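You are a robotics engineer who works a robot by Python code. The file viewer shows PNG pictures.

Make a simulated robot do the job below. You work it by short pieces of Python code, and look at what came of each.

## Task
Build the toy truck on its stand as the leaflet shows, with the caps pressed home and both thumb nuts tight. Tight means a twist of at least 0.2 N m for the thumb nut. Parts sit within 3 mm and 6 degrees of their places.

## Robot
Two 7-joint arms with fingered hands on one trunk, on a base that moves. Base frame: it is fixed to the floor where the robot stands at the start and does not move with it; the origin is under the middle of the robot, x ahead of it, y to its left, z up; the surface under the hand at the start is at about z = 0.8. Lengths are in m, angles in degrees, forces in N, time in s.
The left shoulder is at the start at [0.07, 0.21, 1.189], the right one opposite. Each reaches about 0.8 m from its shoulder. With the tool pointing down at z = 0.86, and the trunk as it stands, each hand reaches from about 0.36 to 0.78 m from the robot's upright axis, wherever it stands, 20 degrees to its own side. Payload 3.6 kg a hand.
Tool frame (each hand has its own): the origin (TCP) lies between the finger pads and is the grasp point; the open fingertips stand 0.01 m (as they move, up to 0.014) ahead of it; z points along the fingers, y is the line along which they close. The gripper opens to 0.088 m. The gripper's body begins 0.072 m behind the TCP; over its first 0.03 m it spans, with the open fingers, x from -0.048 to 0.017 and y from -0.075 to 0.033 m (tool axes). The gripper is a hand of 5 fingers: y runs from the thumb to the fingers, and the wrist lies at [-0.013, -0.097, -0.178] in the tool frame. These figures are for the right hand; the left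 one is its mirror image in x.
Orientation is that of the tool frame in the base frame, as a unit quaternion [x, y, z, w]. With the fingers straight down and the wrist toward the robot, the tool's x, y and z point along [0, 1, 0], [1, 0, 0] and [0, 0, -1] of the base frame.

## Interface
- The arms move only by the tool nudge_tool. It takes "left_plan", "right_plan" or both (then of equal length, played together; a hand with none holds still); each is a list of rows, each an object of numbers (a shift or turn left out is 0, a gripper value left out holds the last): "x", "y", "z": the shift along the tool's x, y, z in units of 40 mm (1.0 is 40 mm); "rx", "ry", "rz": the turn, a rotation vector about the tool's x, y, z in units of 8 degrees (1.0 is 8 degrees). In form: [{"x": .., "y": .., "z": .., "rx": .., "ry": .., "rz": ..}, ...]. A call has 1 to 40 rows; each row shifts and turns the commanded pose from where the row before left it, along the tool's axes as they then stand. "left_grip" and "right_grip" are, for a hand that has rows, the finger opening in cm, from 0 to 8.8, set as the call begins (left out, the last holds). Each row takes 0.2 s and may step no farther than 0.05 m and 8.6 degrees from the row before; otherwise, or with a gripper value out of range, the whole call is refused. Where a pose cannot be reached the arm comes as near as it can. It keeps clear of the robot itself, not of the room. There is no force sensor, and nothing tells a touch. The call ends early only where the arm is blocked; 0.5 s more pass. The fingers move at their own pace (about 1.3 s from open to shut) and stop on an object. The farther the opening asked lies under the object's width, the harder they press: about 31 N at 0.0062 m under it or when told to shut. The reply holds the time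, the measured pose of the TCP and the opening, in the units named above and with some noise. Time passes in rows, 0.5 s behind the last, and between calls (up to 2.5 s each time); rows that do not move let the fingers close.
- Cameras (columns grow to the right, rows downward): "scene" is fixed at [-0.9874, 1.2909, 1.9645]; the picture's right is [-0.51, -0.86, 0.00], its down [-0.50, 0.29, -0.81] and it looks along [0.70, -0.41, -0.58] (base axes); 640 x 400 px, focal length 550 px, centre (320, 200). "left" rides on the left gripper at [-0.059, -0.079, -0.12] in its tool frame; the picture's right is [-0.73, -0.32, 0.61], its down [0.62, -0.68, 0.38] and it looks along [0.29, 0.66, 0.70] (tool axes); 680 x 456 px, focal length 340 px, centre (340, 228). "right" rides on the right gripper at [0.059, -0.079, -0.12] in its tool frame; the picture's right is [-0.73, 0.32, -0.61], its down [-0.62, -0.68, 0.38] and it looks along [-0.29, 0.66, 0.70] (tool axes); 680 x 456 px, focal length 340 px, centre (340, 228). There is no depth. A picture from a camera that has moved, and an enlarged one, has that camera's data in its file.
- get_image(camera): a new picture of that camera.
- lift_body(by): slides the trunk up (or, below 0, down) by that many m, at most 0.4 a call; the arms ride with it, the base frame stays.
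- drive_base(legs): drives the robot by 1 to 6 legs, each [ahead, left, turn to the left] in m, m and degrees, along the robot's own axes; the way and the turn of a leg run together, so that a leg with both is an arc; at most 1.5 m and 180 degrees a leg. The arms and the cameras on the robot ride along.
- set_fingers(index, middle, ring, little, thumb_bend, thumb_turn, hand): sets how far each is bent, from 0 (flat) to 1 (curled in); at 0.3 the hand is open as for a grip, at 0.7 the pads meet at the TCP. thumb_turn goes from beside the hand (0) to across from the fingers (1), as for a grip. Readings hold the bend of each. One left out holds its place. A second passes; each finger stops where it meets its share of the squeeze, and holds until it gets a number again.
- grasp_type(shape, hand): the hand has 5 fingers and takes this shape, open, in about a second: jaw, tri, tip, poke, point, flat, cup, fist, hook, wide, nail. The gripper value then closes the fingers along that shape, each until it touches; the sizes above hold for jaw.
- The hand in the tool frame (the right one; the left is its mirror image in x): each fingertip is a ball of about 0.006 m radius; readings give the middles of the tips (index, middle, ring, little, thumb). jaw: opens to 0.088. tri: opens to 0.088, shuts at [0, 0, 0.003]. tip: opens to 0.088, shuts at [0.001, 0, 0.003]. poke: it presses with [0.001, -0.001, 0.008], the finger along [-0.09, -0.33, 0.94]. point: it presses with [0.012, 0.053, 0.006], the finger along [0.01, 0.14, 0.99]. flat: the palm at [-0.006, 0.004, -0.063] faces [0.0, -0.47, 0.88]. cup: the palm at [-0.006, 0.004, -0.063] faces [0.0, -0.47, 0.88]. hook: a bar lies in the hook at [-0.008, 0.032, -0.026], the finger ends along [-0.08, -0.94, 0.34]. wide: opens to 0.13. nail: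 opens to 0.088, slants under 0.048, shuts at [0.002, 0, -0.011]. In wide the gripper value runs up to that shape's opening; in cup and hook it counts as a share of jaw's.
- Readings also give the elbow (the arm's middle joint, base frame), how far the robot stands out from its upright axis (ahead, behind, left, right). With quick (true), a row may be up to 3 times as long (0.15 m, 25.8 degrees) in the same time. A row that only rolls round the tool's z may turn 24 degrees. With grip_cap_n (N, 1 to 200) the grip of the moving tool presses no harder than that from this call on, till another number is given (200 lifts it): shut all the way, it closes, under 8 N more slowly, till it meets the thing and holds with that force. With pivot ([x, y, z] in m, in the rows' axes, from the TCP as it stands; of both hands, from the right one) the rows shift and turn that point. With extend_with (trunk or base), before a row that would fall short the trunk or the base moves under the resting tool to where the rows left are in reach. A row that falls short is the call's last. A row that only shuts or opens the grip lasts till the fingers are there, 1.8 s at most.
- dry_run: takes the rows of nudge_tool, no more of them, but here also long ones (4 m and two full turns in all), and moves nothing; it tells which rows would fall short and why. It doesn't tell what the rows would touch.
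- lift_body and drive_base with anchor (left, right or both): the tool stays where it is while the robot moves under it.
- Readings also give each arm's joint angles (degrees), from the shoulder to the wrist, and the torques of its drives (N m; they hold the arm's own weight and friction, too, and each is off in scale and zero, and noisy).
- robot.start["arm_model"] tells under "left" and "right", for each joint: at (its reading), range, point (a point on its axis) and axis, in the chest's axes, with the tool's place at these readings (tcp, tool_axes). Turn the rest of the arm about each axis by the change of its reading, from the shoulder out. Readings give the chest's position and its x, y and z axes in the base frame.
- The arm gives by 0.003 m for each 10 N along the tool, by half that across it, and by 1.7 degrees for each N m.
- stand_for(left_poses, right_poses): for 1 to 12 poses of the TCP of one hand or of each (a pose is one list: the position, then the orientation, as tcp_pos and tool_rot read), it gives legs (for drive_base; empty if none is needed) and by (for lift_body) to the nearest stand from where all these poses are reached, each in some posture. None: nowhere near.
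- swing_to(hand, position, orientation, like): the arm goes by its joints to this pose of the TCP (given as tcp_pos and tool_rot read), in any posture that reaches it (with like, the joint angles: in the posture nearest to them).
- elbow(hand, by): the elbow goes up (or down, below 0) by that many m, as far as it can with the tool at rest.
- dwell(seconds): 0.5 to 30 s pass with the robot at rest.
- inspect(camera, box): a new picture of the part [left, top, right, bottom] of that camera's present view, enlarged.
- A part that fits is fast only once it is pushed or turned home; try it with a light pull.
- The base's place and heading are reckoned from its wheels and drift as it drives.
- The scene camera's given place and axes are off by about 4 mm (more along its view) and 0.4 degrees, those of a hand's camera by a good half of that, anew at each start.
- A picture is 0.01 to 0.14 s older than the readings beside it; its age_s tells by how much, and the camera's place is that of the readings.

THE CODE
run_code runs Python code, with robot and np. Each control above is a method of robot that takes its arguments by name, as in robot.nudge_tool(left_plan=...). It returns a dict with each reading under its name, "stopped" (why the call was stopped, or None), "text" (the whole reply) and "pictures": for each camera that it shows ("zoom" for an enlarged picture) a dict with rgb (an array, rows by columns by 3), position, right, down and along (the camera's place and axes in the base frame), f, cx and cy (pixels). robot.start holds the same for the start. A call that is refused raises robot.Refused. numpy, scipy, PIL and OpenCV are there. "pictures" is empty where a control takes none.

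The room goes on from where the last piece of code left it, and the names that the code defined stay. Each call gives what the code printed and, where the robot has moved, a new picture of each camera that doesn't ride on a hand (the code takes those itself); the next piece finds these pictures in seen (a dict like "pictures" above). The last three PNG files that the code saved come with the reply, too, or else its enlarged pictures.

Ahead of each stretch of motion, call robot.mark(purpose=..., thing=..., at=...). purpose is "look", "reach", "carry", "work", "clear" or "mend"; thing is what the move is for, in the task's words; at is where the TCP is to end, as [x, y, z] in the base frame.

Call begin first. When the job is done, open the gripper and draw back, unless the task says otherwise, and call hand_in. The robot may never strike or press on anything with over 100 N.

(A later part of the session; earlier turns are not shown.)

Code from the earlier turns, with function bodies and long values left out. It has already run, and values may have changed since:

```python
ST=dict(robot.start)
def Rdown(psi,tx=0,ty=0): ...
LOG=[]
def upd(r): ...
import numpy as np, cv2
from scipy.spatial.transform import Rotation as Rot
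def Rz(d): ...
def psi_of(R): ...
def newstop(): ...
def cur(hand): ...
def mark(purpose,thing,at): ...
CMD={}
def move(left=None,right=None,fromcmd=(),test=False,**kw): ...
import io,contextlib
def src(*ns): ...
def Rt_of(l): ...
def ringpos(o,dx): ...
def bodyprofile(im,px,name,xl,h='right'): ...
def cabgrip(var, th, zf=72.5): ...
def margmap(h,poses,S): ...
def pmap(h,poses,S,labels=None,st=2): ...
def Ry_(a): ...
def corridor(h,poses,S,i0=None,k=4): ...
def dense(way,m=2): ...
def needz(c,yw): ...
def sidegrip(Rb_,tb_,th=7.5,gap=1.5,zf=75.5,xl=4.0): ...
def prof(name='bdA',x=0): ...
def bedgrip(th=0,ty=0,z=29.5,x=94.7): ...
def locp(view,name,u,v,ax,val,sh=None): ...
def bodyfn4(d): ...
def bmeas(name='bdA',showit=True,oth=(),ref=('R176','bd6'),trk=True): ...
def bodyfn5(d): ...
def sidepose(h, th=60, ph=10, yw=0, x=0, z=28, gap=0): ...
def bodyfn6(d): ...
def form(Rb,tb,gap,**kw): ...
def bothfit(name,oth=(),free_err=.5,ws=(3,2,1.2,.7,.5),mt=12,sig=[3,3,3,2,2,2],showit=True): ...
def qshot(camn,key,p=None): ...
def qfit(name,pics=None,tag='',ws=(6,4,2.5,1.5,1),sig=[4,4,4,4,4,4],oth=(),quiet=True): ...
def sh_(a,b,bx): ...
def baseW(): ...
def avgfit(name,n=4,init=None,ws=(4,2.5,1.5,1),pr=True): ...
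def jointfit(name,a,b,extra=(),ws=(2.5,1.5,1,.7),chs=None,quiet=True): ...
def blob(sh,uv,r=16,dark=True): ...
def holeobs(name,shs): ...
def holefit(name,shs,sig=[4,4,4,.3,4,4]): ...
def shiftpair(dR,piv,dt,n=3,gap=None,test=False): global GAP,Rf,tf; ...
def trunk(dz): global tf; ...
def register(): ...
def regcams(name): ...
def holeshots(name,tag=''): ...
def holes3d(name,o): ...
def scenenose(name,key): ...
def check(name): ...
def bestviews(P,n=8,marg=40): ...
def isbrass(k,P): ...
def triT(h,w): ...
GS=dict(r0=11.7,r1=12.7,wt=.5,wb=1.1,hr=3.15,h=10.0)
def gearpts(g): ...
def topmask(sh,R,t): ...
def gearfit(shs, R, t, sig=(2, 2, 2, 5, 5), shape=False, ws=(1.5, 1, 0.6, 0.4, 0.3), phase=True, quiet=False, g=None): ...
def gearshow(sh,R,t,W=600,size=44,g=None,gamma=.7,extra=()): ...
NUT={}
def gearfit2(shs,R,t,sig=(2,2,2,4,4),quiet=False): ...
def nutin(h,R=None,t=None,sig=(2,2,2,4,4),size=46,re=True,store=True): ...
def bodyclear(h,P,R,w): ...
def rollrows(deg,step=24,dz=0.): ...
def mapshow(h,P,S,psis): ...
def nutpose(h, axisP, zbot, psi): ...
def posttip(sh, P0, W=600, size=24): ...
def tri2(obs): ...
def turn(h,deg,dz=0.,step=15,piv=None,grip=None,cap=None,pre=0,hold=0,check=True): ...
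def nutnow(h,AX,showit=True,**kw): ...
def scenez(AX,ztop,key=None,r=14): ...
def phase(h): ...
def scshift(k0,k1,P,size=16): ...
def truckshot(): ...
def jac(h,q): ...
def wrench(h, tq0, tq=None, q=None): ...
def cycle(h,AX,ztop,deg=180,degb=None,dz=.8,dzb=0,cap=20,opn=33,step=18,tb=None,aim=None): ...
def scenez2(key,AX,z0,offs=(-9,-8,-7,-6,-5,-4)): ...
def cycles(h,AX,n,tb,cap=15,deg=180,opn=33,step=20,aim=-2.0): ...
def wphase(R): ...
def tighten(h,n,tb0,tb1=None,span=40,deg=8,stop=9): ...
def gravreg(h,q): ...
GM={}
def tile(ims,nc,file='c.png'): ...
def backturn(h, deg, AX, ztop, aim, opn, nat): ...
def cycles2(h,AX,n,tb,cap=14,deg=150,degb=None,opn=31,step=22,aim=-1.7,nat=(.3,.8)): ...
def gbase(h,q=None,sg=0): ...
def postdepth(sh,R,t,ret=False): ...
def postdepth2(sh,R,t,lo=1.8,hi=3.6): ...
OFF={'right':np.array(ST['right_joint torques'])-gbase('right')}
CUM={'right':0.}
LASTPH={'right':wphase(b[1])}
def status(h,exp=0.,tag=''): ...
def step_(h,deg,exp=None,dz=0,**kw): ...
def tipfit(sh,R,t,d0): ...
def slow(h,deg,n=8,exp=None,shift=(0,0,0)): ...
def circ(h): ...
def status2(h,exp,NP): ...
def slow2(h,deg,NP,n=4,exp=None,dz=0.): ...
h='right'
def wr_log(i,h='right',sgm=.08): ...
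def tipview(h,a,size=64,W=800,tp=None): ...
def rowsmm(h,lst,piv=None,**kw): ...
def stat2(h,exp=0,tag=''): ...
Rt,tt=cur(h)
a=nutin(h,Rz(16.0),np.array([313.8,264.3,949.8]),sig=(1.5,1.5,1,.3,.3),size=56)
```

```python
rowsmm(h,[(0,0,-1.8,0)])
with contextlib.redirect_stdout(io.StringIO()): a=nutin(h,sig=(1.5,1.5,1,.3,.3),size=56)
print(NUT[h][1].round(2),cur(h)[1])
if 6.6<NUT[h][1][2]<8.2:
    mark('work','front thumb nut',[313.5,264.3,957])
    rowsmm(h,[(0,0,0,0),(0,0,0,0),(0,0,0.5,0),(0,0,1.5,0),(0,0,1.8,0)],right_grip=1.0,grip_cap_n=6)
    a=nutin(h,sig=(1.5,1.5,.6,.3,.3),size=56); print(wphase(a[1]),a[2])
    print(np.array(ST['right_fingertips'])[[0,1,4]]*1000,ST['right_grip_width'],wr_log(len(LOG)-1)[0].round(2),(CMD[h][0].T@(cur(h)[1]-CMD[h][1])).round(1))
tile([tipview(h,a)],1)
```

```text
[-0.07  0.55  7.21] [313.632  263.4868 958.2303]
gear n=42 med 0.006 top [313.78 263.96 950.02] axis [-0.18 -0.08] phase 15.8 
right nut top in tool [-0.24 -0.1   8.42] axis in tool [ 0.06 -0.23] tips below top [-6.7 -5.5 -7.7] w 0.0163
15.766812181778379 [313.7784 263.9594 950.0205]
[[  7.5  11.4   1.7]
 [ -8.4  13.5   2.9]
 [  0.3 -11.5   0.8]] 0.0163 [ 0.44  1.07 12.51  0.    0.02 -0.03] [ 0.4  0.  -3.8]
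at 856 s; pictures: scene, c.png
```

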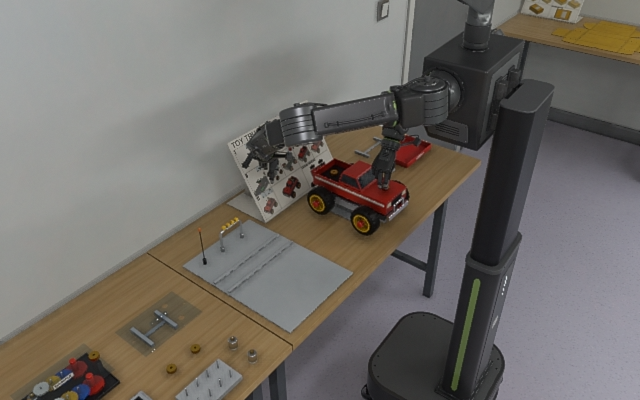

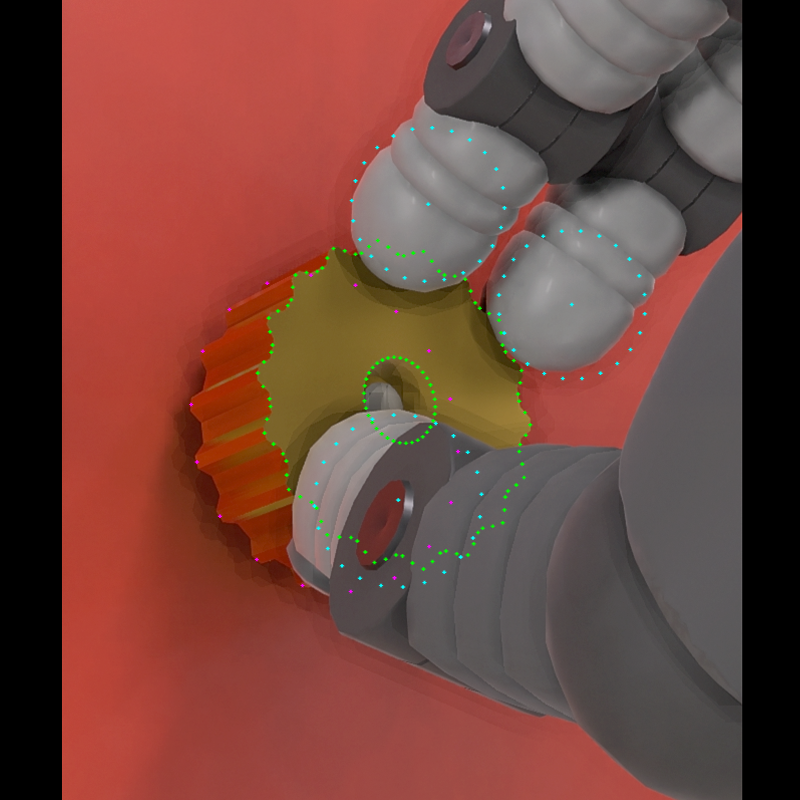

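```python
for i in range(len(LOG)-20,len(LOG)):
    l=LOG[i]; tp=np.array(l['right_fingertips'])[[0,1,4]]*1000; x,s,res,ps=wr_log(i)
    print(i,'t%.0f'%l['t'],'psi %.0f'%ps,'w%.1f'%(l['right_grip_width']*1000),'x',tp[:,0].round(1),'y',tp[:,1].round(1),'z',tp[:,2].round(1),l['right_bend'],'F',x[:3].round(1),'Mz %.2f'%x[5])
```

```text
314 t820 psi 22 w12.8 x [ 8.4 -7.2  2.3] y [ 16.7  11.1 -10.5] z [4.  3.  1.8] [0.59, 0.66, 1.0, 1.0, 0.65, 1.0] F [ 4.1 -7.1 -0.3] Mz 0.07
315 t824 psi 59 w25.4 x [ 7.  -7.1 -0.7] y [ 19.2  17.7 -19.1] z [4.1 3.3 1.6] [0.58, 0.59, 0.96, 0.96, 0.58, 1.0] F [-0.1  0.7  0.5] Mz -0.02
316 t825 psi 59 w13.6 x [ 7.9 -7.7 -0.6] y [ 13.   12.1 -12.5] z [3.1 3.1 1.9] [0.64, 0.65, 0.95, 0.96, 0.64, 1.0] F [-0.   0.2 -0. ] Mz 0.00
317 t825 psi 59 w14.3 x [ 8.1 -6.7 -0.4] y [ 13.3  11.9 -13.4] z [3.3 3.1 3.5] [0.64, 0.64, 0.95, 0.96, 0.64, 1.0] F [-0.5  1.7  3.7] Mz -0.04
318 t827 psi 59 w16.4 x [ 8.1 -6.9  0. ] y [ 13.3  11.4 -13.6] z [3.3 1.1 1.9] [0.64, 0.66, 0.95, 0.96, 0.63, 1.0] F [ 2.4 -3.9 31.5] Mz 0.05
319 t829 psi 41 w12.8 x [ 8.1 -6.7 -3.7] y [ 13.3  11.1 -14. ] z [3.3 1.8 1.6] [0.64, 0.67, 0.95, 0.96, 0.64, 1.0] F [-1.9 -3.5 47.7] Mz 0.33
320 t831 psi 31 w15.5 x [ 8.1 -7.1  0.4] y [ 13.3  12.  -13.7] z [3.3 2.1 1.9] [0.64, 0.65, 0.95, 0.96, 0.63, 1.0] F [-1.3 -0.6 49.1] Mz 0.34
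321 t832 psi 23 w14.5 x [ 8.1 -7.1  0.4] y [ 13.3  13.  -13.7] z [3.3 3.5 1.9] [0.64, 0.65, 0.95, 0.96, 0.64, 1.0] F [-0.3 -0.2 49.3] Mz 0.36
322 t837 psi 126 w12.2 x [ 7.1 -7.9 -0.3] y [ 13.1  12.6 -13.9] z [4.8 3.1 2.7] [0.63, 0.64, 0.95, 0.96, 0.65, 1.0] F [-0.1  0.1  0.1] Mz -0.02
323 t839 psi 126 w14.9 x [ 7.1 -7.2  0.4] y [ 13.1  11.4 -15.2] z [4.8 1.9 2.1] [0.63, 0.67, 0.95, 0.96, 0.63, 1.0] F [-1.8  0.4 34.6] Mz 0.05
324 t841 psi 106 w13.3 x [ 7.1 -7.2 -4.5] y [ 13.1  11.4 -14.5] z [4.8 1.9 2.1] [0.63, 0.67, 0.95, 0.96, 0.64, 1.0] F [-6.8 -2.2 45.4] Mz 0.31
325 t843 psi 92 w13.0 x [ 7.1 -6.6  1.1] y [ 13.1  11.6 -12.7] z [4.8 3.3 2.4] [0.63, 0.65, 0.95, 0.96, 0.65, 1.0] F [-3.4  2.2 45.4] Mz 0.31
326 t844 psi 79 w18.5 x [ 8.7 -7.6  4.4] y [ 14.2  16.1 -10.9] z [3.5 4.5 1.2] [0.62, 0.61, 0.95, 0.96, 0.62, 0.99] F [ 1.8  9.1 45.9] Mz 0.06
327 t847 psi 123 w13.3 x [ 8.  -8.   0.2] y [ 11.9  12.7 -13.8] z [3.2 3.7 3.4] [0.64, 0.64, 0.95, 0.96, 0.64, 1.0] F [-0.2 -0.1 -0.5] Mz -0.04
328 t848 psi 123 w12.2 x [ 8.  -7.9 -0.9] y [ 11.9  12.  -13.4] z [3.2 3.2 3.1] [0.64, 0.65, 0.95, 0.96, 0.65, 1.0] F [-0.4  0.   0.8] Mz -0.01
329 t850 psi 101 w12.5 x [ 8.1 -8.6 -5.3] y [11.3  6.1 -8.9] z [ 1.4 -0.3  1.2] [0.67, 0.71, 1.0, 1.0, 0.64, 1.0] F [-4.1  4.7 42.6] Mz 0.18
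330 t852 psi 101 w11.7 x [ 7.9 -8.4 -2. ] y [12.2  8.9 -9.7] z [3.2 1.8 0.7] [0.65, 0.68, 1.0, 1.0, 0.66, 1.0] F [-0.9 -0.6 -1. ] Mz 0.07
331 t854 psi 101 w23.6 x [ 7.3 -6.7  0.2] y [ 16.6  18.1 -18.4] z [4.2 3.2 2.6] [0.6, 0.59, 0.95, 0.96, 0.59, 1.0] F [-0.2  1.2  1.4] Mz -0.05
332 t854 psi 100 w23.7 x [ 7.3 -6.7  0.2] y [ 16.6  18.1 -18.4] z [4.2 3.2 2.6] [0.6, 0.59, 0.95, 0.96, 0.59, 1.0] F [ 0.1 -1.7 -2.2] Mz 0.04
333 t856 psi 100 w16.3 x [ 7.5 -8.4  0.3] y [ 11.4  13.5 -11.5] z [1.7 2.9 0.8] [0.67, 0.64, 1.0, 1.0, 0.62, 1.0] F [ 0.4  1.1 12.5] Mz -0.03
at 856 s; pictures: none, as the robot has not moved
```

```python
mark('mend','front thumb nut',[313.6,264,961])
rowsmm(h,[(0,0,-3.3,0),(0,0,-3.6,0),(0,0,0,0)],right_grip=2.0,grip_cap_n=200)
move(right=[],rg=14,n=0,quiet=True)
a=nutin(h,Rz(16.0),np.array([313.8,264.3,949.9]),sig=(1.5,1.5,.6,.3,.3),size=56); print(wphase(a[1]),a[2])
print(np.array(ST['right_fingertips'])[[0,1,4]]*1000,ST['right_grip_width'],ST['right_bend'],wr_log(len(LOG)-1)[0].round(2),(CMD[h][0].T@(cur(h)[1]-CMD[h][1])).round(1))
tile([tipview(h,a)],1)
```

```text
gear n=62 med 0.005 top [313.09 264.17 950.13] axis [-0.09  0.04] phase 15.6 
right nut top in tool [-0.25  0.33 10.63] axis in tool [ 0.02 -0.35] tips below top [-8.2 -7.6 -8.5] w 0.0139
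15.616217812721294 [313.0899 264.1738 950.1261]
[[  7.3  12.    2.4]
 [ -6.8  12.4   3. ]
 [  0.1 -11.8   2.2]] 0.0139 [0.64, 0.65, 0.95, 0.96, 0.64, 1.0] [-0.12 -0.39 -0.51  0.    0.    0.  ] [ 1.1 -0.   0.7]
at 858 s; pictures: scene, c.png
```

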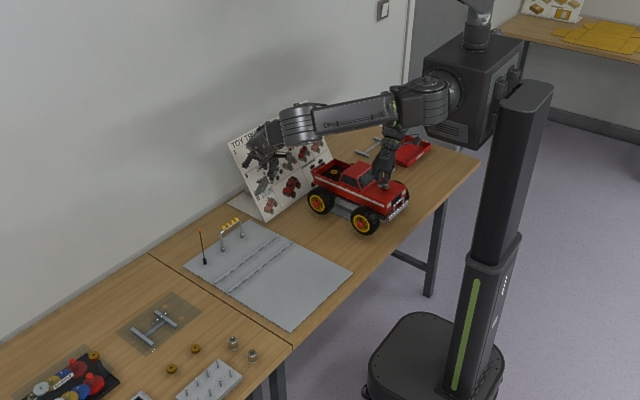

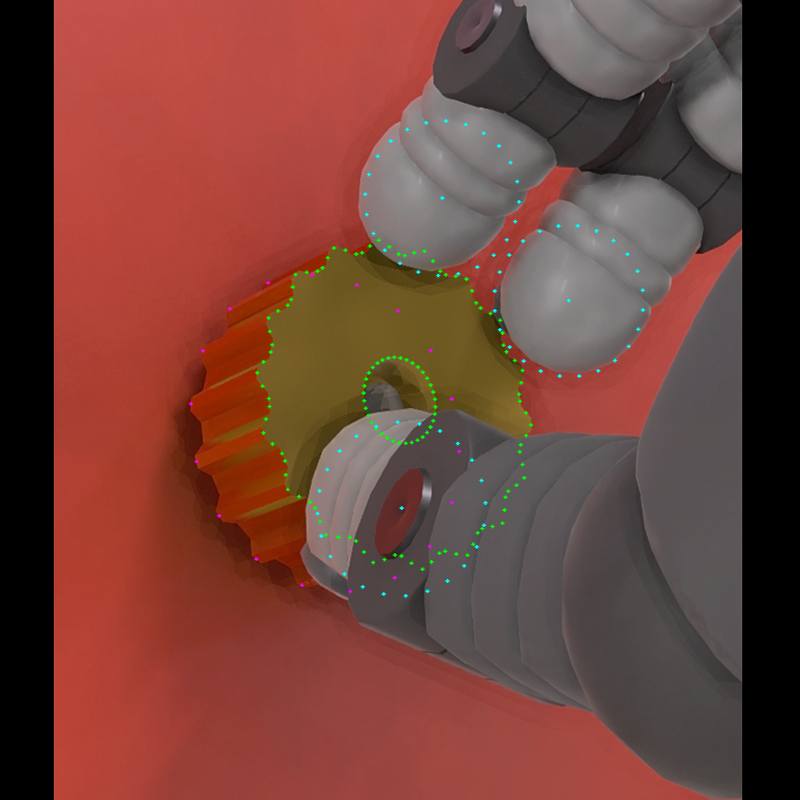

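```python
mark('work','front thumb nut',[313.3,264.2,958.5]); LASTPH[h]=15.8; CUM[h]=16.2
rowsmm(h,[(0.4,-.5,0.9,0),(0.2,-.2,1.2,0),(0,-.2,2.6,0),(0,-.3,4,0),(0,-.3,4.2,0),(0,-.3,3.4,0),(0,0,1.6,0)])
def stat3(h,exp,zt=949.9,AX=(313.5,264.2)):
    with contextlib.redirect_stdout(io.StringIO()): a=nutin(h,Rz(LASTPH[h]-exp),np.array([AX[0],AX[1],zt]),sig=(1.5,1.5,.25,.3,.3),size=56)
    ph=wphase(a[1]); d=(LASTPH[h]-ph-exp+10)%20-10+exp; CUM[h]+=d; LASTPH[h]=ph
    tp=np.array(ST[h+'_fingertips'])[[0,1,4]]*1000; rel=tp[:,:2]-NUT[h][1][:2]; x=wr_log(len(LOG)-1,h)[0]
    q7=ST[h+'_joint torques'][6]-gbase(h)[6]-OFF[h][6]
    print('psi %.1f'%psi_of(cur(h)[0]),'nut +%.1f = %.1f'%(d,CUM[h]),'in tool',NUT[h][1].round(1),'tips',tp.round(1).tolist(),'r',np.hypot(*rel.T).round(1),ST[h+'_bend'],'w',ST[h+'_grip_width'])
    print('  F',x[:3].round(1),'M',x[3:].round(3),'q7 %.2f resid %.3f'%(q7,q7-(.0296*x[0]+.0101*x[1]-.0076*x[2])),'off',(CMD[h][0].T@(cur(h)[1]-CMD[h][1])).round(1))
    return tipview(h,a,W=700)
tile([stat3(h,0)],1)
```

```text
psi 100.4 nut +-0.1 = 16.1 in tool [-1.2  1.2  8.6] tips [[6.8, 11.2, 2.7], [-9.0, 6.8, 0.0], [0.9, -10.3, 0.4]] r [12.8  9.6 11.7] [0.66, 0.71, 0.98, 0.99, 0.63, 1.0] w 0.0149
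  F [-2.5  4.9 44.3] M [-0.041 -0.    -0.124] q7 -0.46 resid -0.100 off [  0.8   0.8 -15. ]
at 860 s; pictures: scene, c.png
```

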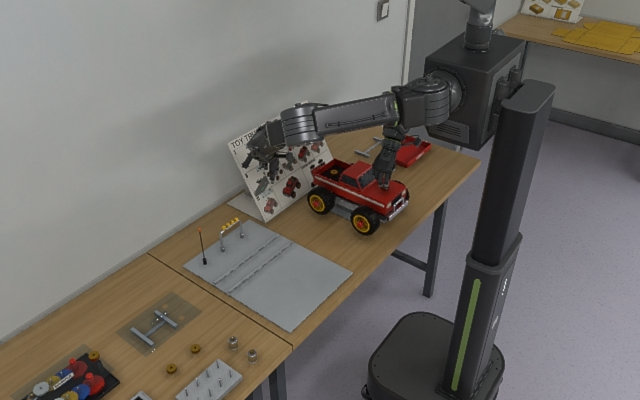

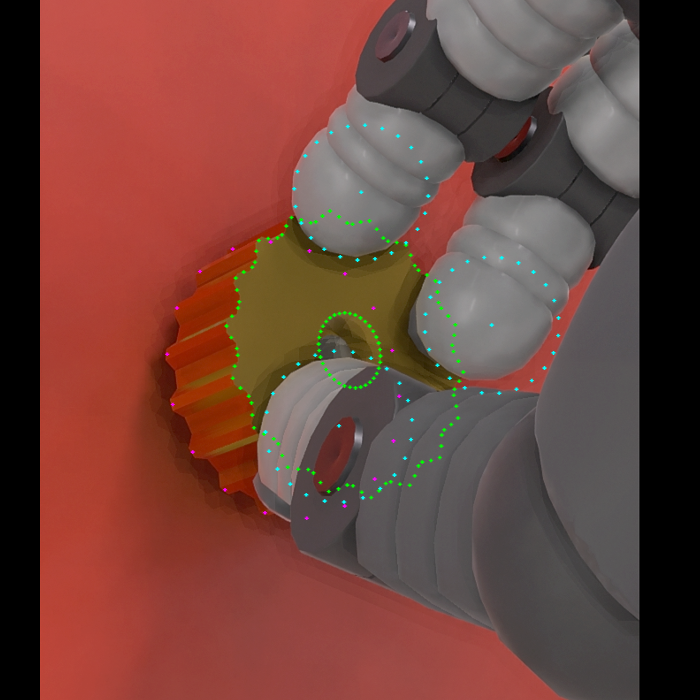

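```python
mark('mend','front thumb nut',[313.5,264,961])
rowsmm(h,[(0,0,-4.5,0),(0,0,-6.5,0),(0,0,-5,0),(0,0,-2.6,0)])
upd(robot.set_fingers(index=.64,middle=.64,thumb_bend=.64,hand='right')); newstop()
a=nutin(h,Rz(16.0),np.array([313.5,264.2,949.9]),sig=(1.5,1.5,.6,.3,.3),size=56); print(wphase(a[1]),a[2])
print(np.array(ST['right_fingertips'])[[0,1,4]]*1000,ST['right_grip_width'],ST['right_bend'],wr_log(len(LOG)-1)[0].round(2),(CMD[h][0].T@(cur(h)[1]-CMD[h][1])).round(1))
tile([tipview(h,a)],1)
```

```text
gear n=66 med 0.007 top [313.54 264.13 950.6 ] axis [-0.03  0.09] phase 16.1 
right nut top in tool [-1.05  2.1  10.88] axis in tool [-0.03  0.04] tips below top [-7.8 -8.3 -8.9] w 0.0117
16.057751311878835 [313.5414 264.1283 950.6041]
[[  4.5  12.9   3.1]
 [ -9.7  13.4   2.6]
 [  0.1 -13.8   2. ]] 0.0117 [0.64, 0.64, 0.97, 0.98, 0.63, 1.0] [-0.3  -0.17 -0.13  0.01 -0.    0.01] [ 0.8 -0.2  0.7]
at 863 s; pictures: scene, c.png
```

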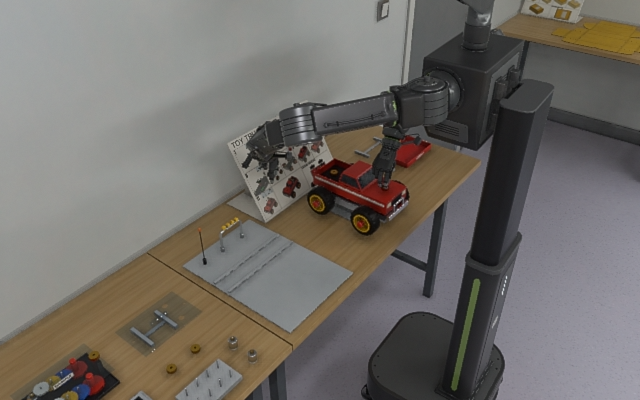

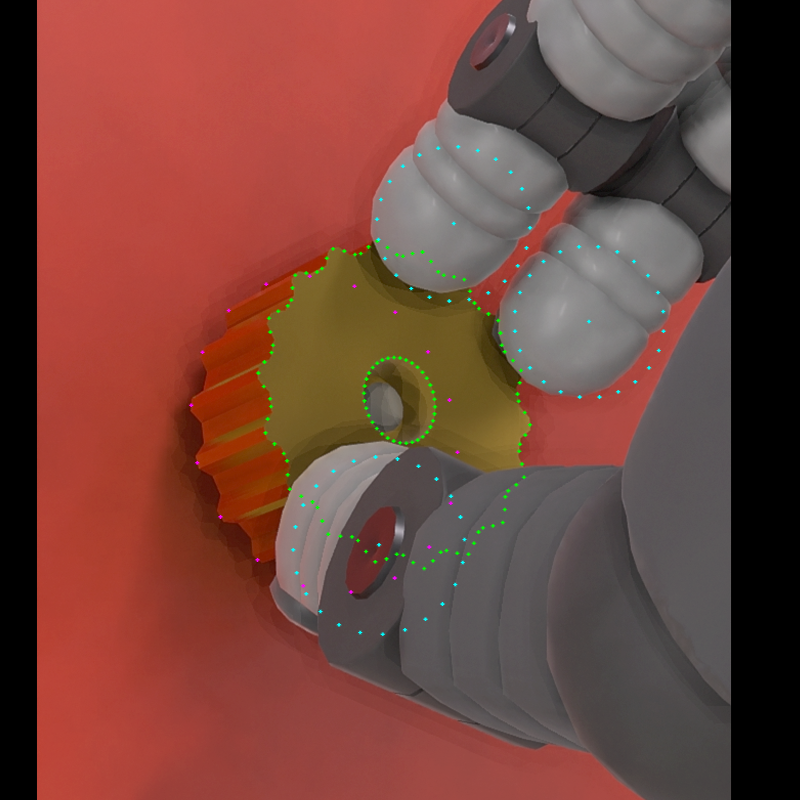

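```python
upd(robot.set_fingers(index=.657,middle=.657,hand='right')); newstop()
a=nutin(h,Rz(16.0),np.array([313.5,264.2,950.2]),sig=(1.5,1.5,.6,.3,.3),size=56); print(wphase(a[1]),a[2])
print(np.array(ST['right_fingertips'])[[0,1,4]]*1000,ST['right_grip_width'],ST['right_bend'],wr_log(len(LOG)-1)[0].round(2),(CMD[h][0].T@(cur(h)[1]-CMD[h][1])).round(1))
tile([tipview(h,a)],1)
```

```text
gear n=64 med 0.026 top [313.61 264.26 950.46] axis [-0.12  0.06] phase 15.9 
right nut top in tool [-1.14  2.22 10.93] axis in tool [0.06 0.03] tips below top [-7.9 -7.6 -8.9] w 0.0109
15.941882812144915 [313.6092 264.2595 950.4585]
[[  5.2  11.7   3. ]
 [ -8.9  12.5   3.3]
 [  0.1 -13.8   2. ]] 0.0109 [0.65, 0.65, 0.97, 0.98, 0.62, 1.0] [-0.16 -0.27 -0.34  0.    0.    0.01] [ 0.8 -0.2  0.8]
at 864 s; pictures: scene, c.png
```

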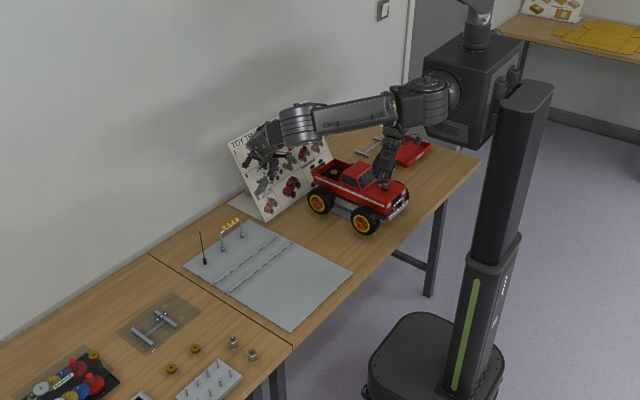

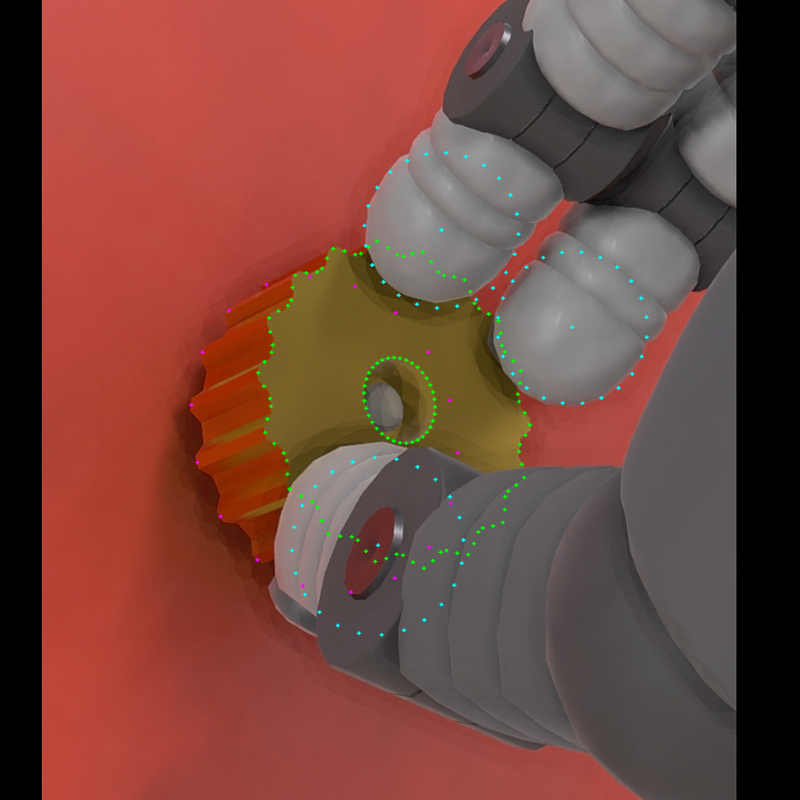

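```python
mark('work','front thumb nut',[313.6,264.3,958.5])
rowsmm(h,[(-.2,1.4,0.1,0),(-.1,1.1,0.3,0)])
a=nutin(h,Rz(16.0),np.array([313.5,264.2,950.2]),sig=(1.5,1.5,.6,.3,.3),size=56); print(wphase(a[1]),a[2])
print(np.array(ST['right_fingertips'])[[0,1,4]]*1000,ST['right_grip_width'],ST['right_bend'],wr_log(len(LOG)-1)[0].round(2),(CMD[h][0].T@(cur(h)[1]-CMD[h][1])).round(1))
tile([tipview(h,a)],1)
```

```text
gear n=61 med 0.006 top [313.29 264.07 950.8 ] axis [-0.09  0.13] phase 16.0 
right nut top in tool [-0.7  -0.21 10.46] axis in tool [-0.01  0.02] tips below top [-7.5 -7.5 -8.5] w 0.0109
15.979611983326903 [313.2871 264.0747 950.7977]
[[  5.2  11.7   3. ]
 [ -8.6  10.9   3. ]
 [  0.1 -13.8   2. ]] 0.0109 [0.65, 0.65, 0.97, 0.98, 0.62, 1.0] [-0.25  0.25  0.78  0.03 -0.01  0.04] [ 1.  -0.4  0.5]
at 864 s; pictures: scene, c.png
```

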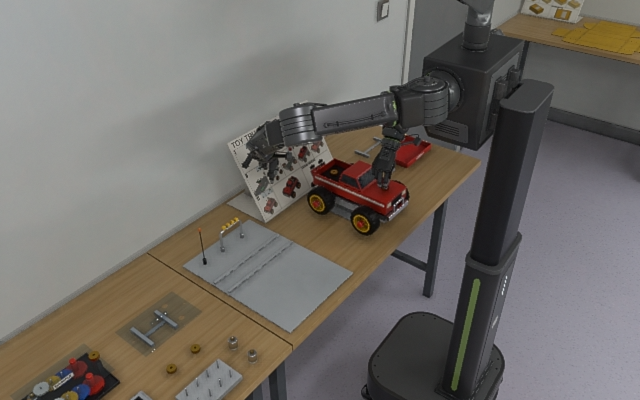

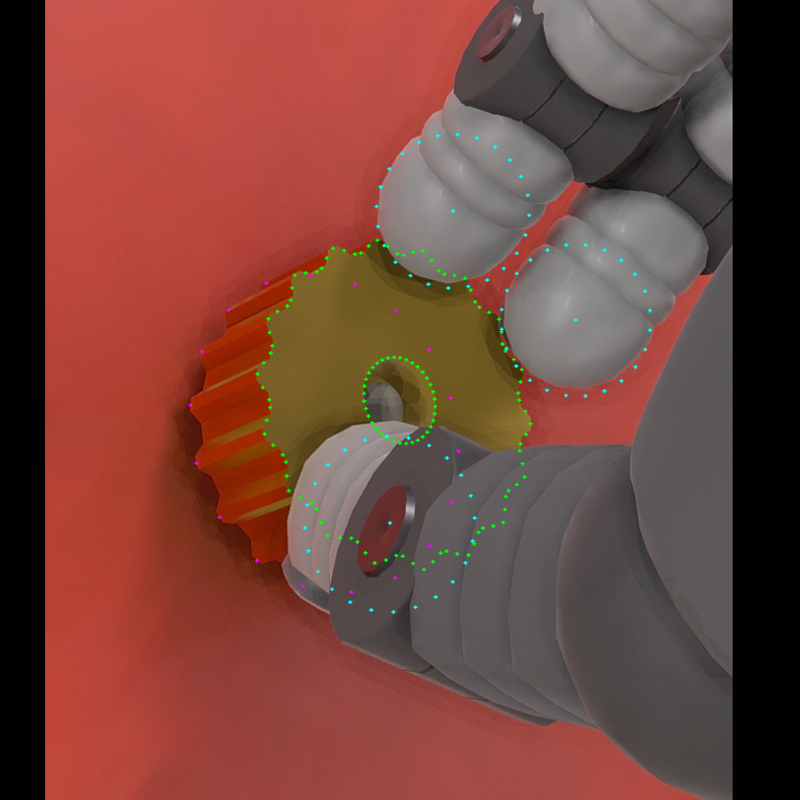

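```python
LASTPH[h]=16.0; CUM[h]=16.0
rowsmm(h,[(0,0,1.0,0),(0,0,1.4,0),(0,-.1,2.8,0),(0,-.2,4,0),(0,-.3,4.2,0),(0,-.2,3.2,0),(0,0,1.5,0)])
tile([stat3(h,0,zt=950.0)],1)
```

```text
psi 100.4 nut +0.2 = 16.2 in tool [-1.9 -1.4  9.9] tips [[5.0, 10.5, 4.1], [-10.4, 9.9, 1.9], [-0.7, -12.6, 2.5]] r [13.7 14.1 11.3] [0.64, 0.68, 0.97, 0.98, 0.66, 1.0] w 0.0095
  F [-4.5  3.  45.7] M [-0.015  0.008  0.139] q7 -0.33 resid 0.119 off [  1.3   2.3 -16.3]
at 866 s; pictures: scene, c.png
```

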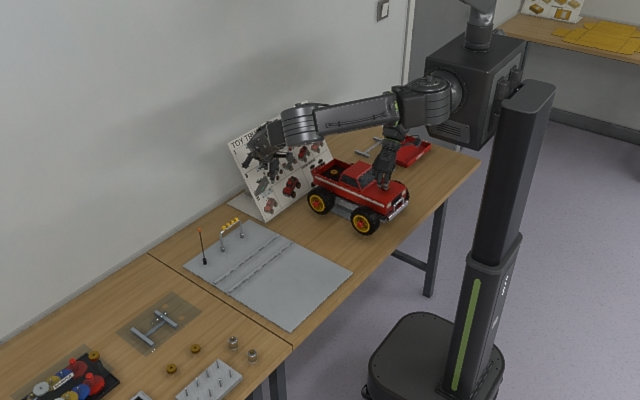

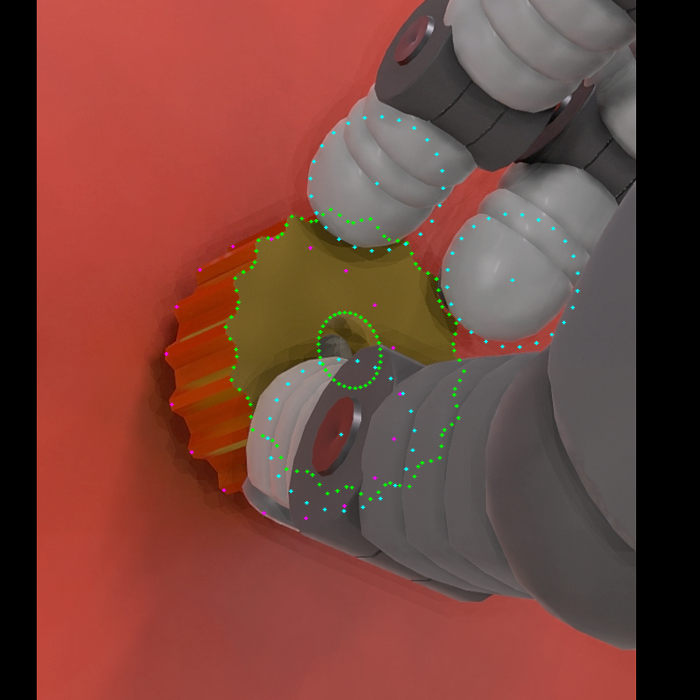

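```python
rowsmm(h,[(.2,-.3,2,2),(.3,-.3,1.3,4),(.3,-.1,0.3,4.5),(.3,0,0,4.5),(.2,0,0,3.5),(0,0,0,1.5)],piv=(-1.9,-1.4,0))
tile([stat3(h,4,zt=950.0)],1)
```

```text
STOPPED: stopped in row 3 (right hand): the arm was blocked; the commanded pose is now the measured one
psi 96.7 nut +-0.1 = 16.1 in tool [ 1.  -2.2 10. ] tips [[5.2, 16.2, 3.5], [-8.2, 9.6, 3.5], [0.9, -14.4, 2.3]] r [18.9 15.  12.2] [0.59, 0.67, 0.97, 0.98, 0.62, 1.0] w 0.0158
  F [-2.7  0.5  5.7] M [-0.021 -0.007  0.003] q7 -0.12 resid -0.002 off [ -0.7   2.9 -19.9]
at 867 s; pictures: scene, c.png
```

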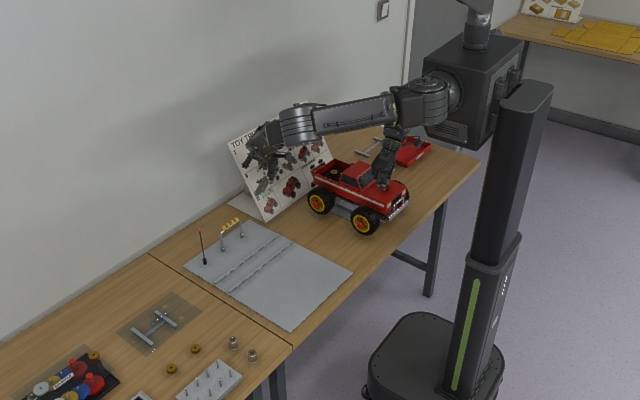

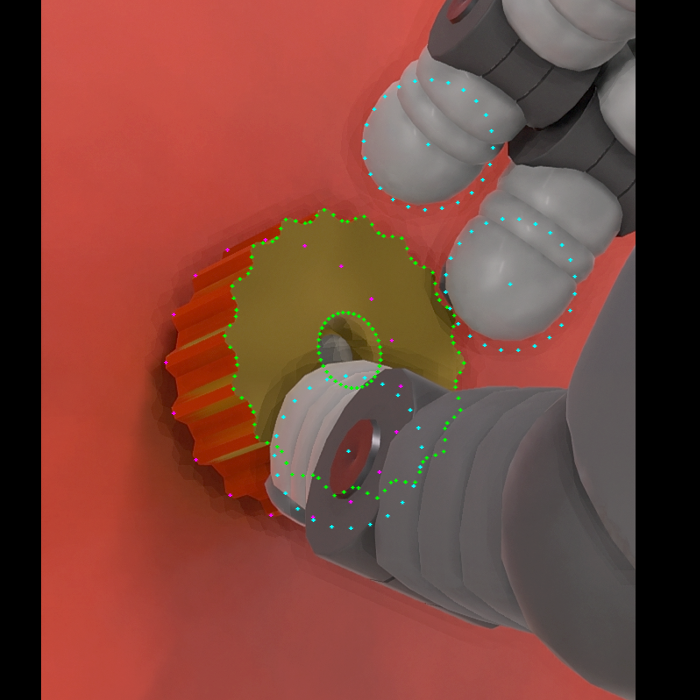

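```python
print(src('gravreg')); print(GM['right'][28:].round(3))
# free-air entries of the right hand: residual against the direction of the last joint motion
rowsF=[]; last=np.zeros(7); prev=None
for i,l in enumerate(LOG):
    if 'right_joint angles' not in l: continue
    q=np.array(l['right_joint angles']); 
    if prev is not None:
        dq=q-prev; last=np.where(np.abs(dq)>0.6,np.sign(dq),last*0.999); big=np.abs(dq)
    else: big=np.zeros(7)
    prev=q; d=np.array(l['right_joint torques'])-gbase('right',q.tolist())
    rowsF.append((i,d,last.copy(),big))
D_=np.array([r[1] for r in rowsF]); S_=np.array([r[2] for r in rowsF]); B_=np.array([r[3] for r in rowsF]); I_=np.array([r[0] for r in rowsF])
free=(np.abs(D_[:,:4]).max(1)<0.95)&(np.abs(D_[:,4:6]).max(1)<0.2)
print(free.sum(),len(free))
for j in range(7):
    m=free&(B_[:,j]>3); p=m&(S_[:,j]>0); n=m&(S_[:,j]<0); z=free&(B_[:,j]<0.3)
    print('joint',j+1,'plus %.3f+-%.3f (%d)'%(np.median(D_[p,j]),D_[p,j].std(),p.sum()),'minus %.3f+-%.3f (%d)'%(np.median(D_[n,j]),D_[n,j].std(),n.sum()),'rest %.3f+-%.3f (%d)'%(np.median(D_[z,j]),D_[z,j].std(),z.sum()))
```

```text
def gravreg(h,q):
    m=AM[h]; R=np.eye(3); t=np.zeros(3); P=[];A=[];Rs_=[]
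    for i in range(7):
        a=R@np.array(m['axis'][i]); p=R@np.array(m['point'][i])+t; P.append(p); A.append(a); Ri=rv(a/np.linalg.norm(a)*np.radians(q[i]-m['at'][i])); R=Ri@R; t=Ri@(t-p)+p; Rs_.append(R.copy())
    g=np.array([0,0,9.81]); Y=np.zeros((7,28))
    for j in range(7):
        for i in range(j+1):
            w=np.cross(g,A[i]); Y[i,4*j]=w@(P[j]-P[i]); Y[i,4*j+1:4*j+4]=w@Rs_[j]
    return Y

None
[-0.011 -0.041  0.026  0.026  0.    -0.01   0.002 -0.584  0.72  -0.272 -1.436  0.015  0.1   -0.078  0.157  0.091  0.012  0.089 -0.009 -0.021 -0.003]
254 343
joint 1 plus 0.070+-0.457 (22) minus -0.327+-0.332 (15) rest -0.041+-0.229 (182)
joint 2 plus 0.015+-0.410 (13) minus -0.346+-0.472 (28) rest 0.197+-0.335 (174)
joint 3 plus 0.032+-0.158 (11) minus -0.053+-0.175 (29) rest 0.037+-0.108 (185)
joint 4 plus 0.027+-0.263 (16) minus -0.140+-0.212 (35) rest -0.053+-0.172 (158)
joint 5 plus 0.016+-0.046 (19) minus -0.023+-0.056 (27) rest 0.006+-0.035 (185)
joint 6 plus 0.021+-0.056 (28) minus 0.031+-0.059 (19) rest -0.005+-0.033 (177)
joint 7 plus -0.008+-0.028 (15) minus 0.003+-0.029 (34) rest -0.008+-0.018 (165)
at 867 s; pictures: none, as the robot has not moved
```

```python
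Rt,tt=cur(h); CMD[h]=(Rdown(psi_of(Rt)),tt.copy()); mark('mend','front thumb nut',[313.5,264,961])
rowsmm(h,[(0,0,-1.6,0),(1.2,-1.0,-.8,0),(1.2,-1.0,0,0)],right_grip=2.1,grip_cap_n=200)
move(right=[],rg=14.5,n=0,quiet=True)
a=nutin(h,Rz(16.0),np.array([313.5,264.2,950.2]),sig=(1.5,1.5,.6,.3,.3),size=56); print(wphase(a[1]),a[2])
print(np.array(ST['right_fingertips'])[[0,1,4]]*1000,ST['right_grip_width'],ST['right_bend'],wr_log(len(LOG)-1)[0].round(2),(CMD[h][0].T@(cur(h)[1]-CMD[h][1])).round(1),np.degrees(Rot.from_matrix(cur(h)[0]@CMD[h][0].T).as_rotvec()).round(2))
tile([tipview(h,a)],1)
```

```text
gear n=63 med 0.032 top [313.92 264.08 950.63] axis [-0.1  -0.01] phase 16.0 
right nut top in tool [-2.2  -0.09 11.23] axis in tool [-0.62  0.29] tips below top [-8.4 -7.6 -7.9] w 0.013
15.951341704389685 [313.9247 264.0801 950.6254]
[[  7.1  14.    2.8]
 [ -7.1  12.7   3.7]
 [  0.3 -13.7   3.2]] 0.013 [0.63, 0.63, 0.95, 0.96, 0.65, 1.0] [-0.16 -0.28 -0.4   0.    0.    0.  ] [ 0.5 -0.4  0.6] [ 0.36 -0.69  0.06]
at 869 s; pictures: scene, c.png
```

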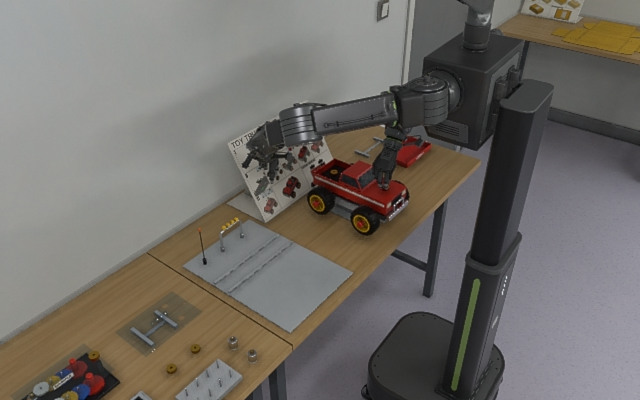

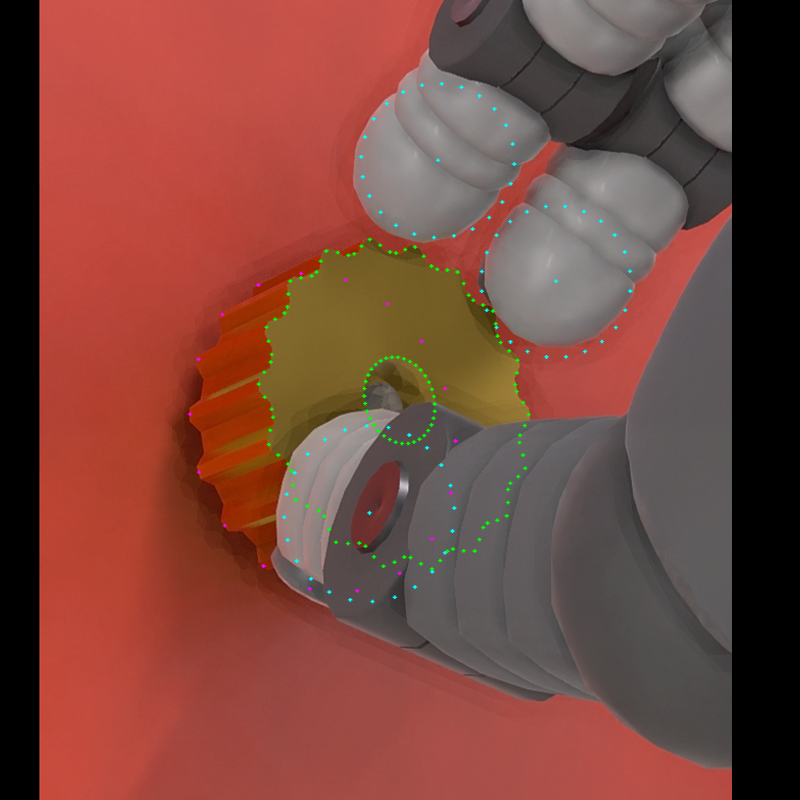

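```python
mark('work','front thumb nut',[313.6,264.2,958.5]); LASTPH[h]=16.0; CUM[h]=16.0
rowsmm(h,[(0,0,1.4,0),(0,0,1.6,0),(0,-.2,3.0,0),(.1,-.3,4.2,0),(.1,-.3,4.3,0),(.1,-.2,3.3,0),(0,0,1.5,0)])
tile([stat3(h,0,zt=950.0)],1)
```

```text
psi 96.9 nut +-0.2 = 15.8 in tool [-2.   0.7 -2.9] tips [[7.1, 14.0, 2.8], [-6.9, 13.9, 4.0], [1.1, -15.4, 3.4]] r [16.1 14.1 16.4] [0.64, 0.62, 0.97, 0.98, 0.62, 1.0] w 0.0169
  F [-1.7  4.2 16. ] M [-0.019  0.005 -0.05 ] q7 -0.17 resid -0.040 off [-0.1 -0.3 -4.1]
at 871 s; pictures: scene, c.png
```

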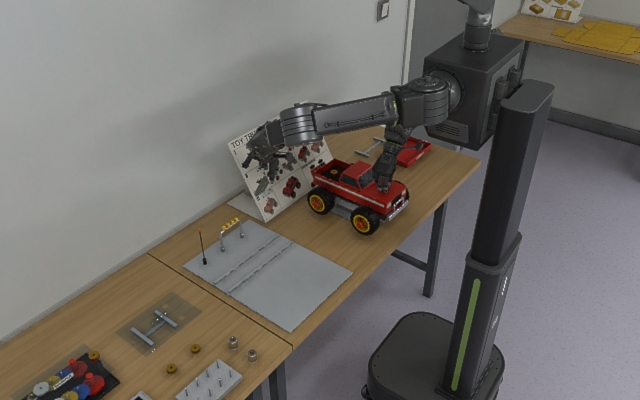

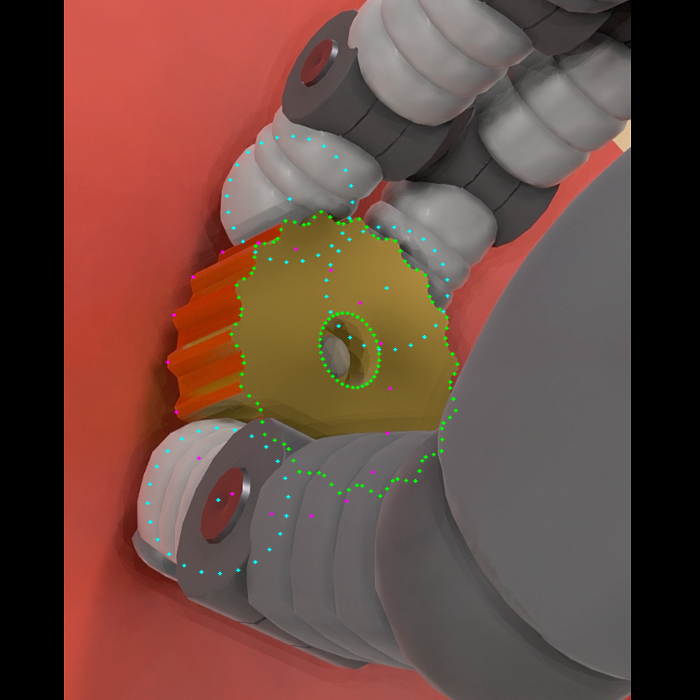

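```python
mark('work','front thumb nut',[313.6,264.2,947.5])
rowsmm(h,[(-.3,0,-2.6,0),(-.3,0,-2.2,0)])
upd(robot.set_fingers(index=.8,middle=.8,thumb_bend=.8,hand='right')); newstop()
tile([stat3(h,0,zt=950.0)],1)
```

```text
psi 96.8 nut +8.2 = 24.0 in tool [ 0.2  6.1 -2.4] tips [[3.4, 10.7, 2.6], [-13.0, 14.2, 2.6], [5.2, -11.6, 1.9]] r [ 5.7 15.5 18.3] [0.66, 0.63, 1.0, 1.0, 0.64, 0.98] w 0.0077
  F [3.5 9.1 4.6] M [-0.002 -0.     0.05 ] q7 0.20 resid 0.040 off [-1.2 -4.4  0.2]
at 874 s; pictures: scene, c.png
```

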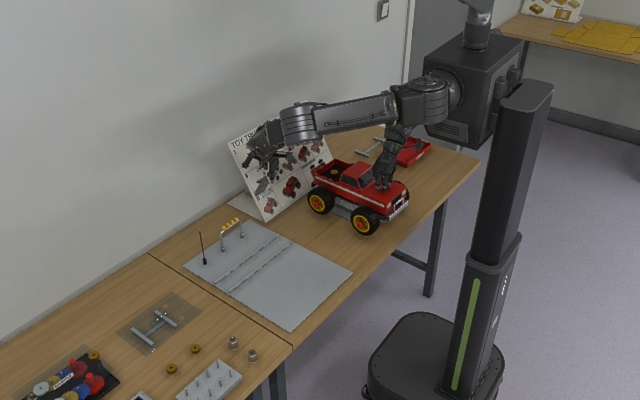

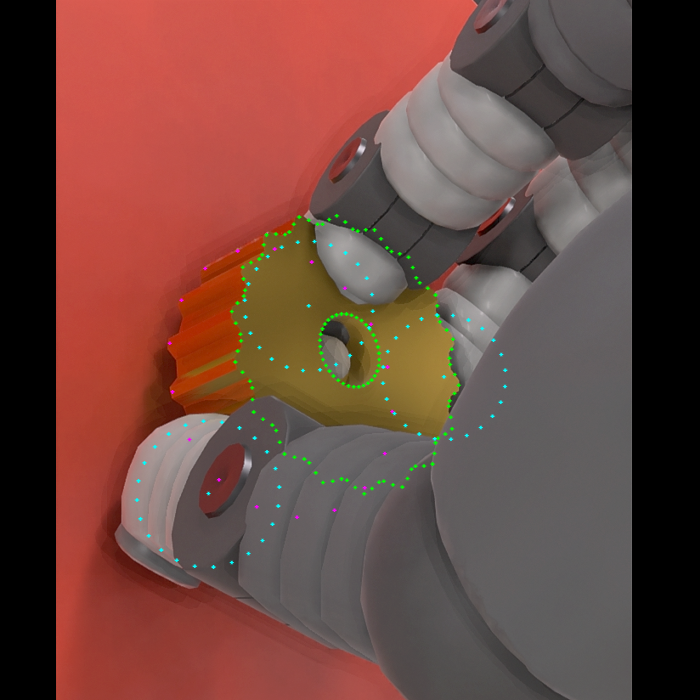

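```python
a=nutin(h,Rz(LASTPH[h]),np.array([313.5,265.2,950.0]),sig=(1.5,1.5,.4,.5,.5),size=60); print(wphase(a[1]),a[2])
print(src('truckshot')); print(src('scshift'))
tile([gearshow(*a,size=54,W=900),gearshow(a[0],a[1],a[2]+[0,0,0],size=54,W=900,g=dict(GS,r0=.1,r1=.1,wt=0.01,wb=0.01,hr=.1))],2)
```

```text
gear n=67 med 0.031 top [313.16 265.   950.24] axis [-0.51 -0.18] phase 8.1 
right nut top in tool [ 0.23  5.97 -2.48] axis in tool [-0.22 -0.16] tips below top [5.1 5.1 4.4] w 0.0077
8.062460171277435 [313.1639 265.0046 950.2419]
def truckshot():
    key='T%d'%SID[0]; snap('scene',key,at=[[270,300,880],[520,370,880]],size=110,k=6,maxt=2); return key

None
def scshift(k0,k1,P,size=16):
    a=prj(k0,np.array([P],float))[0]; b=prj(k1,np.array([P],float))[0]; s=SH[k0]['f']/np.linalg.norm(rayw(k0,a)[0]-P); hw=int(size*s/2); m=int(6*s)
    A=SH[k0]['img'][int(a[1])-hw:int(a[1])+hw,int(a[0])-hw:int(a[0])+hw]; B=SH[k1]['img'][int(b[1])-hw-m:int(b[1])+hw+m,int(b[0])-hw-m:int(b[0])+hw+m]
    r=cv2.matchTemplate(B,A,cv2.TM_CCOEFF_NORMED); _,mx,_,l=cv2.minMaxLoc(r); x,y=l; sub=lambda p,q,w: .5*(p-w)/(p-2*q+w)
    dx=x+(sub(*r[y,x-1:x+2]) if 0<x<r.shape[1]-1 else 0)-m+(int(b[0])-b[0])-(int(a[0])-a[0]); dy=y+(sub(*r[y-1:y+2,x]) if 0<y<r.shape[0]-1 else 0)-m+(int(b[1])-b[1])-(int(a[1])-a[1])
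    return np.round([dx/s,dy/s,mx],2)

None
at 874 s; pictures: c.png
```

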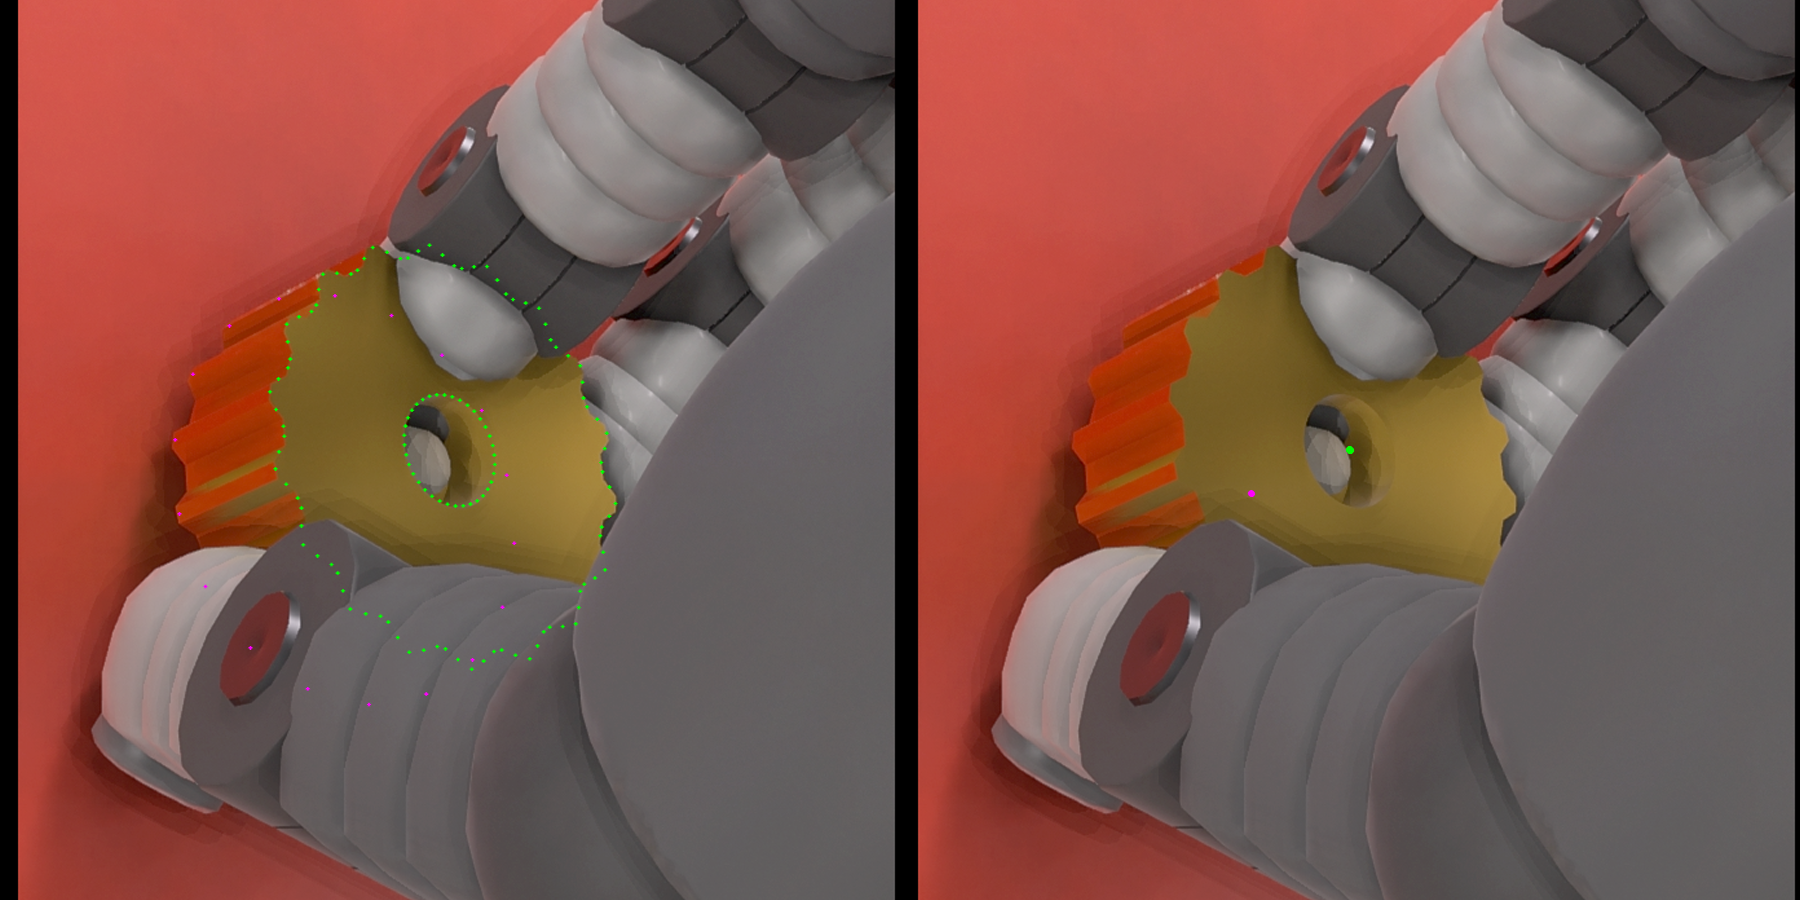

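```python
mark('mend','front thumb nut',[313.6,264.2,947.5])
upd(robot.set_fingers(index=.5,middle=.52,thumb_bend=.52,hand='right')); newstop()
LASTPH[h]=8.1; CUM[h]=24.
tile([stat3(h,0,zt=950.0)],1)
```

```text
psi 96.8 nut +-0.2 = 23.8 in tool [-1.3  0.4 -3.2] tips [[2.8, 28.0, 2.9], [-10.1, 21.1, 3.0], [-1.2, -28.2, 1.6]] r [27.9 22.5 28.6] [0.5, 0.57, 1.0, 1.0, 0.5, 1.0] w 0.0411
  F [-0.2  1.2  2.7] M [ 0.018 -0.012  0.036] q7 0.01 resid 0.024 off [ 0.1 -0.1  0.8]
at 876 s; pictures: scene, c.png
```

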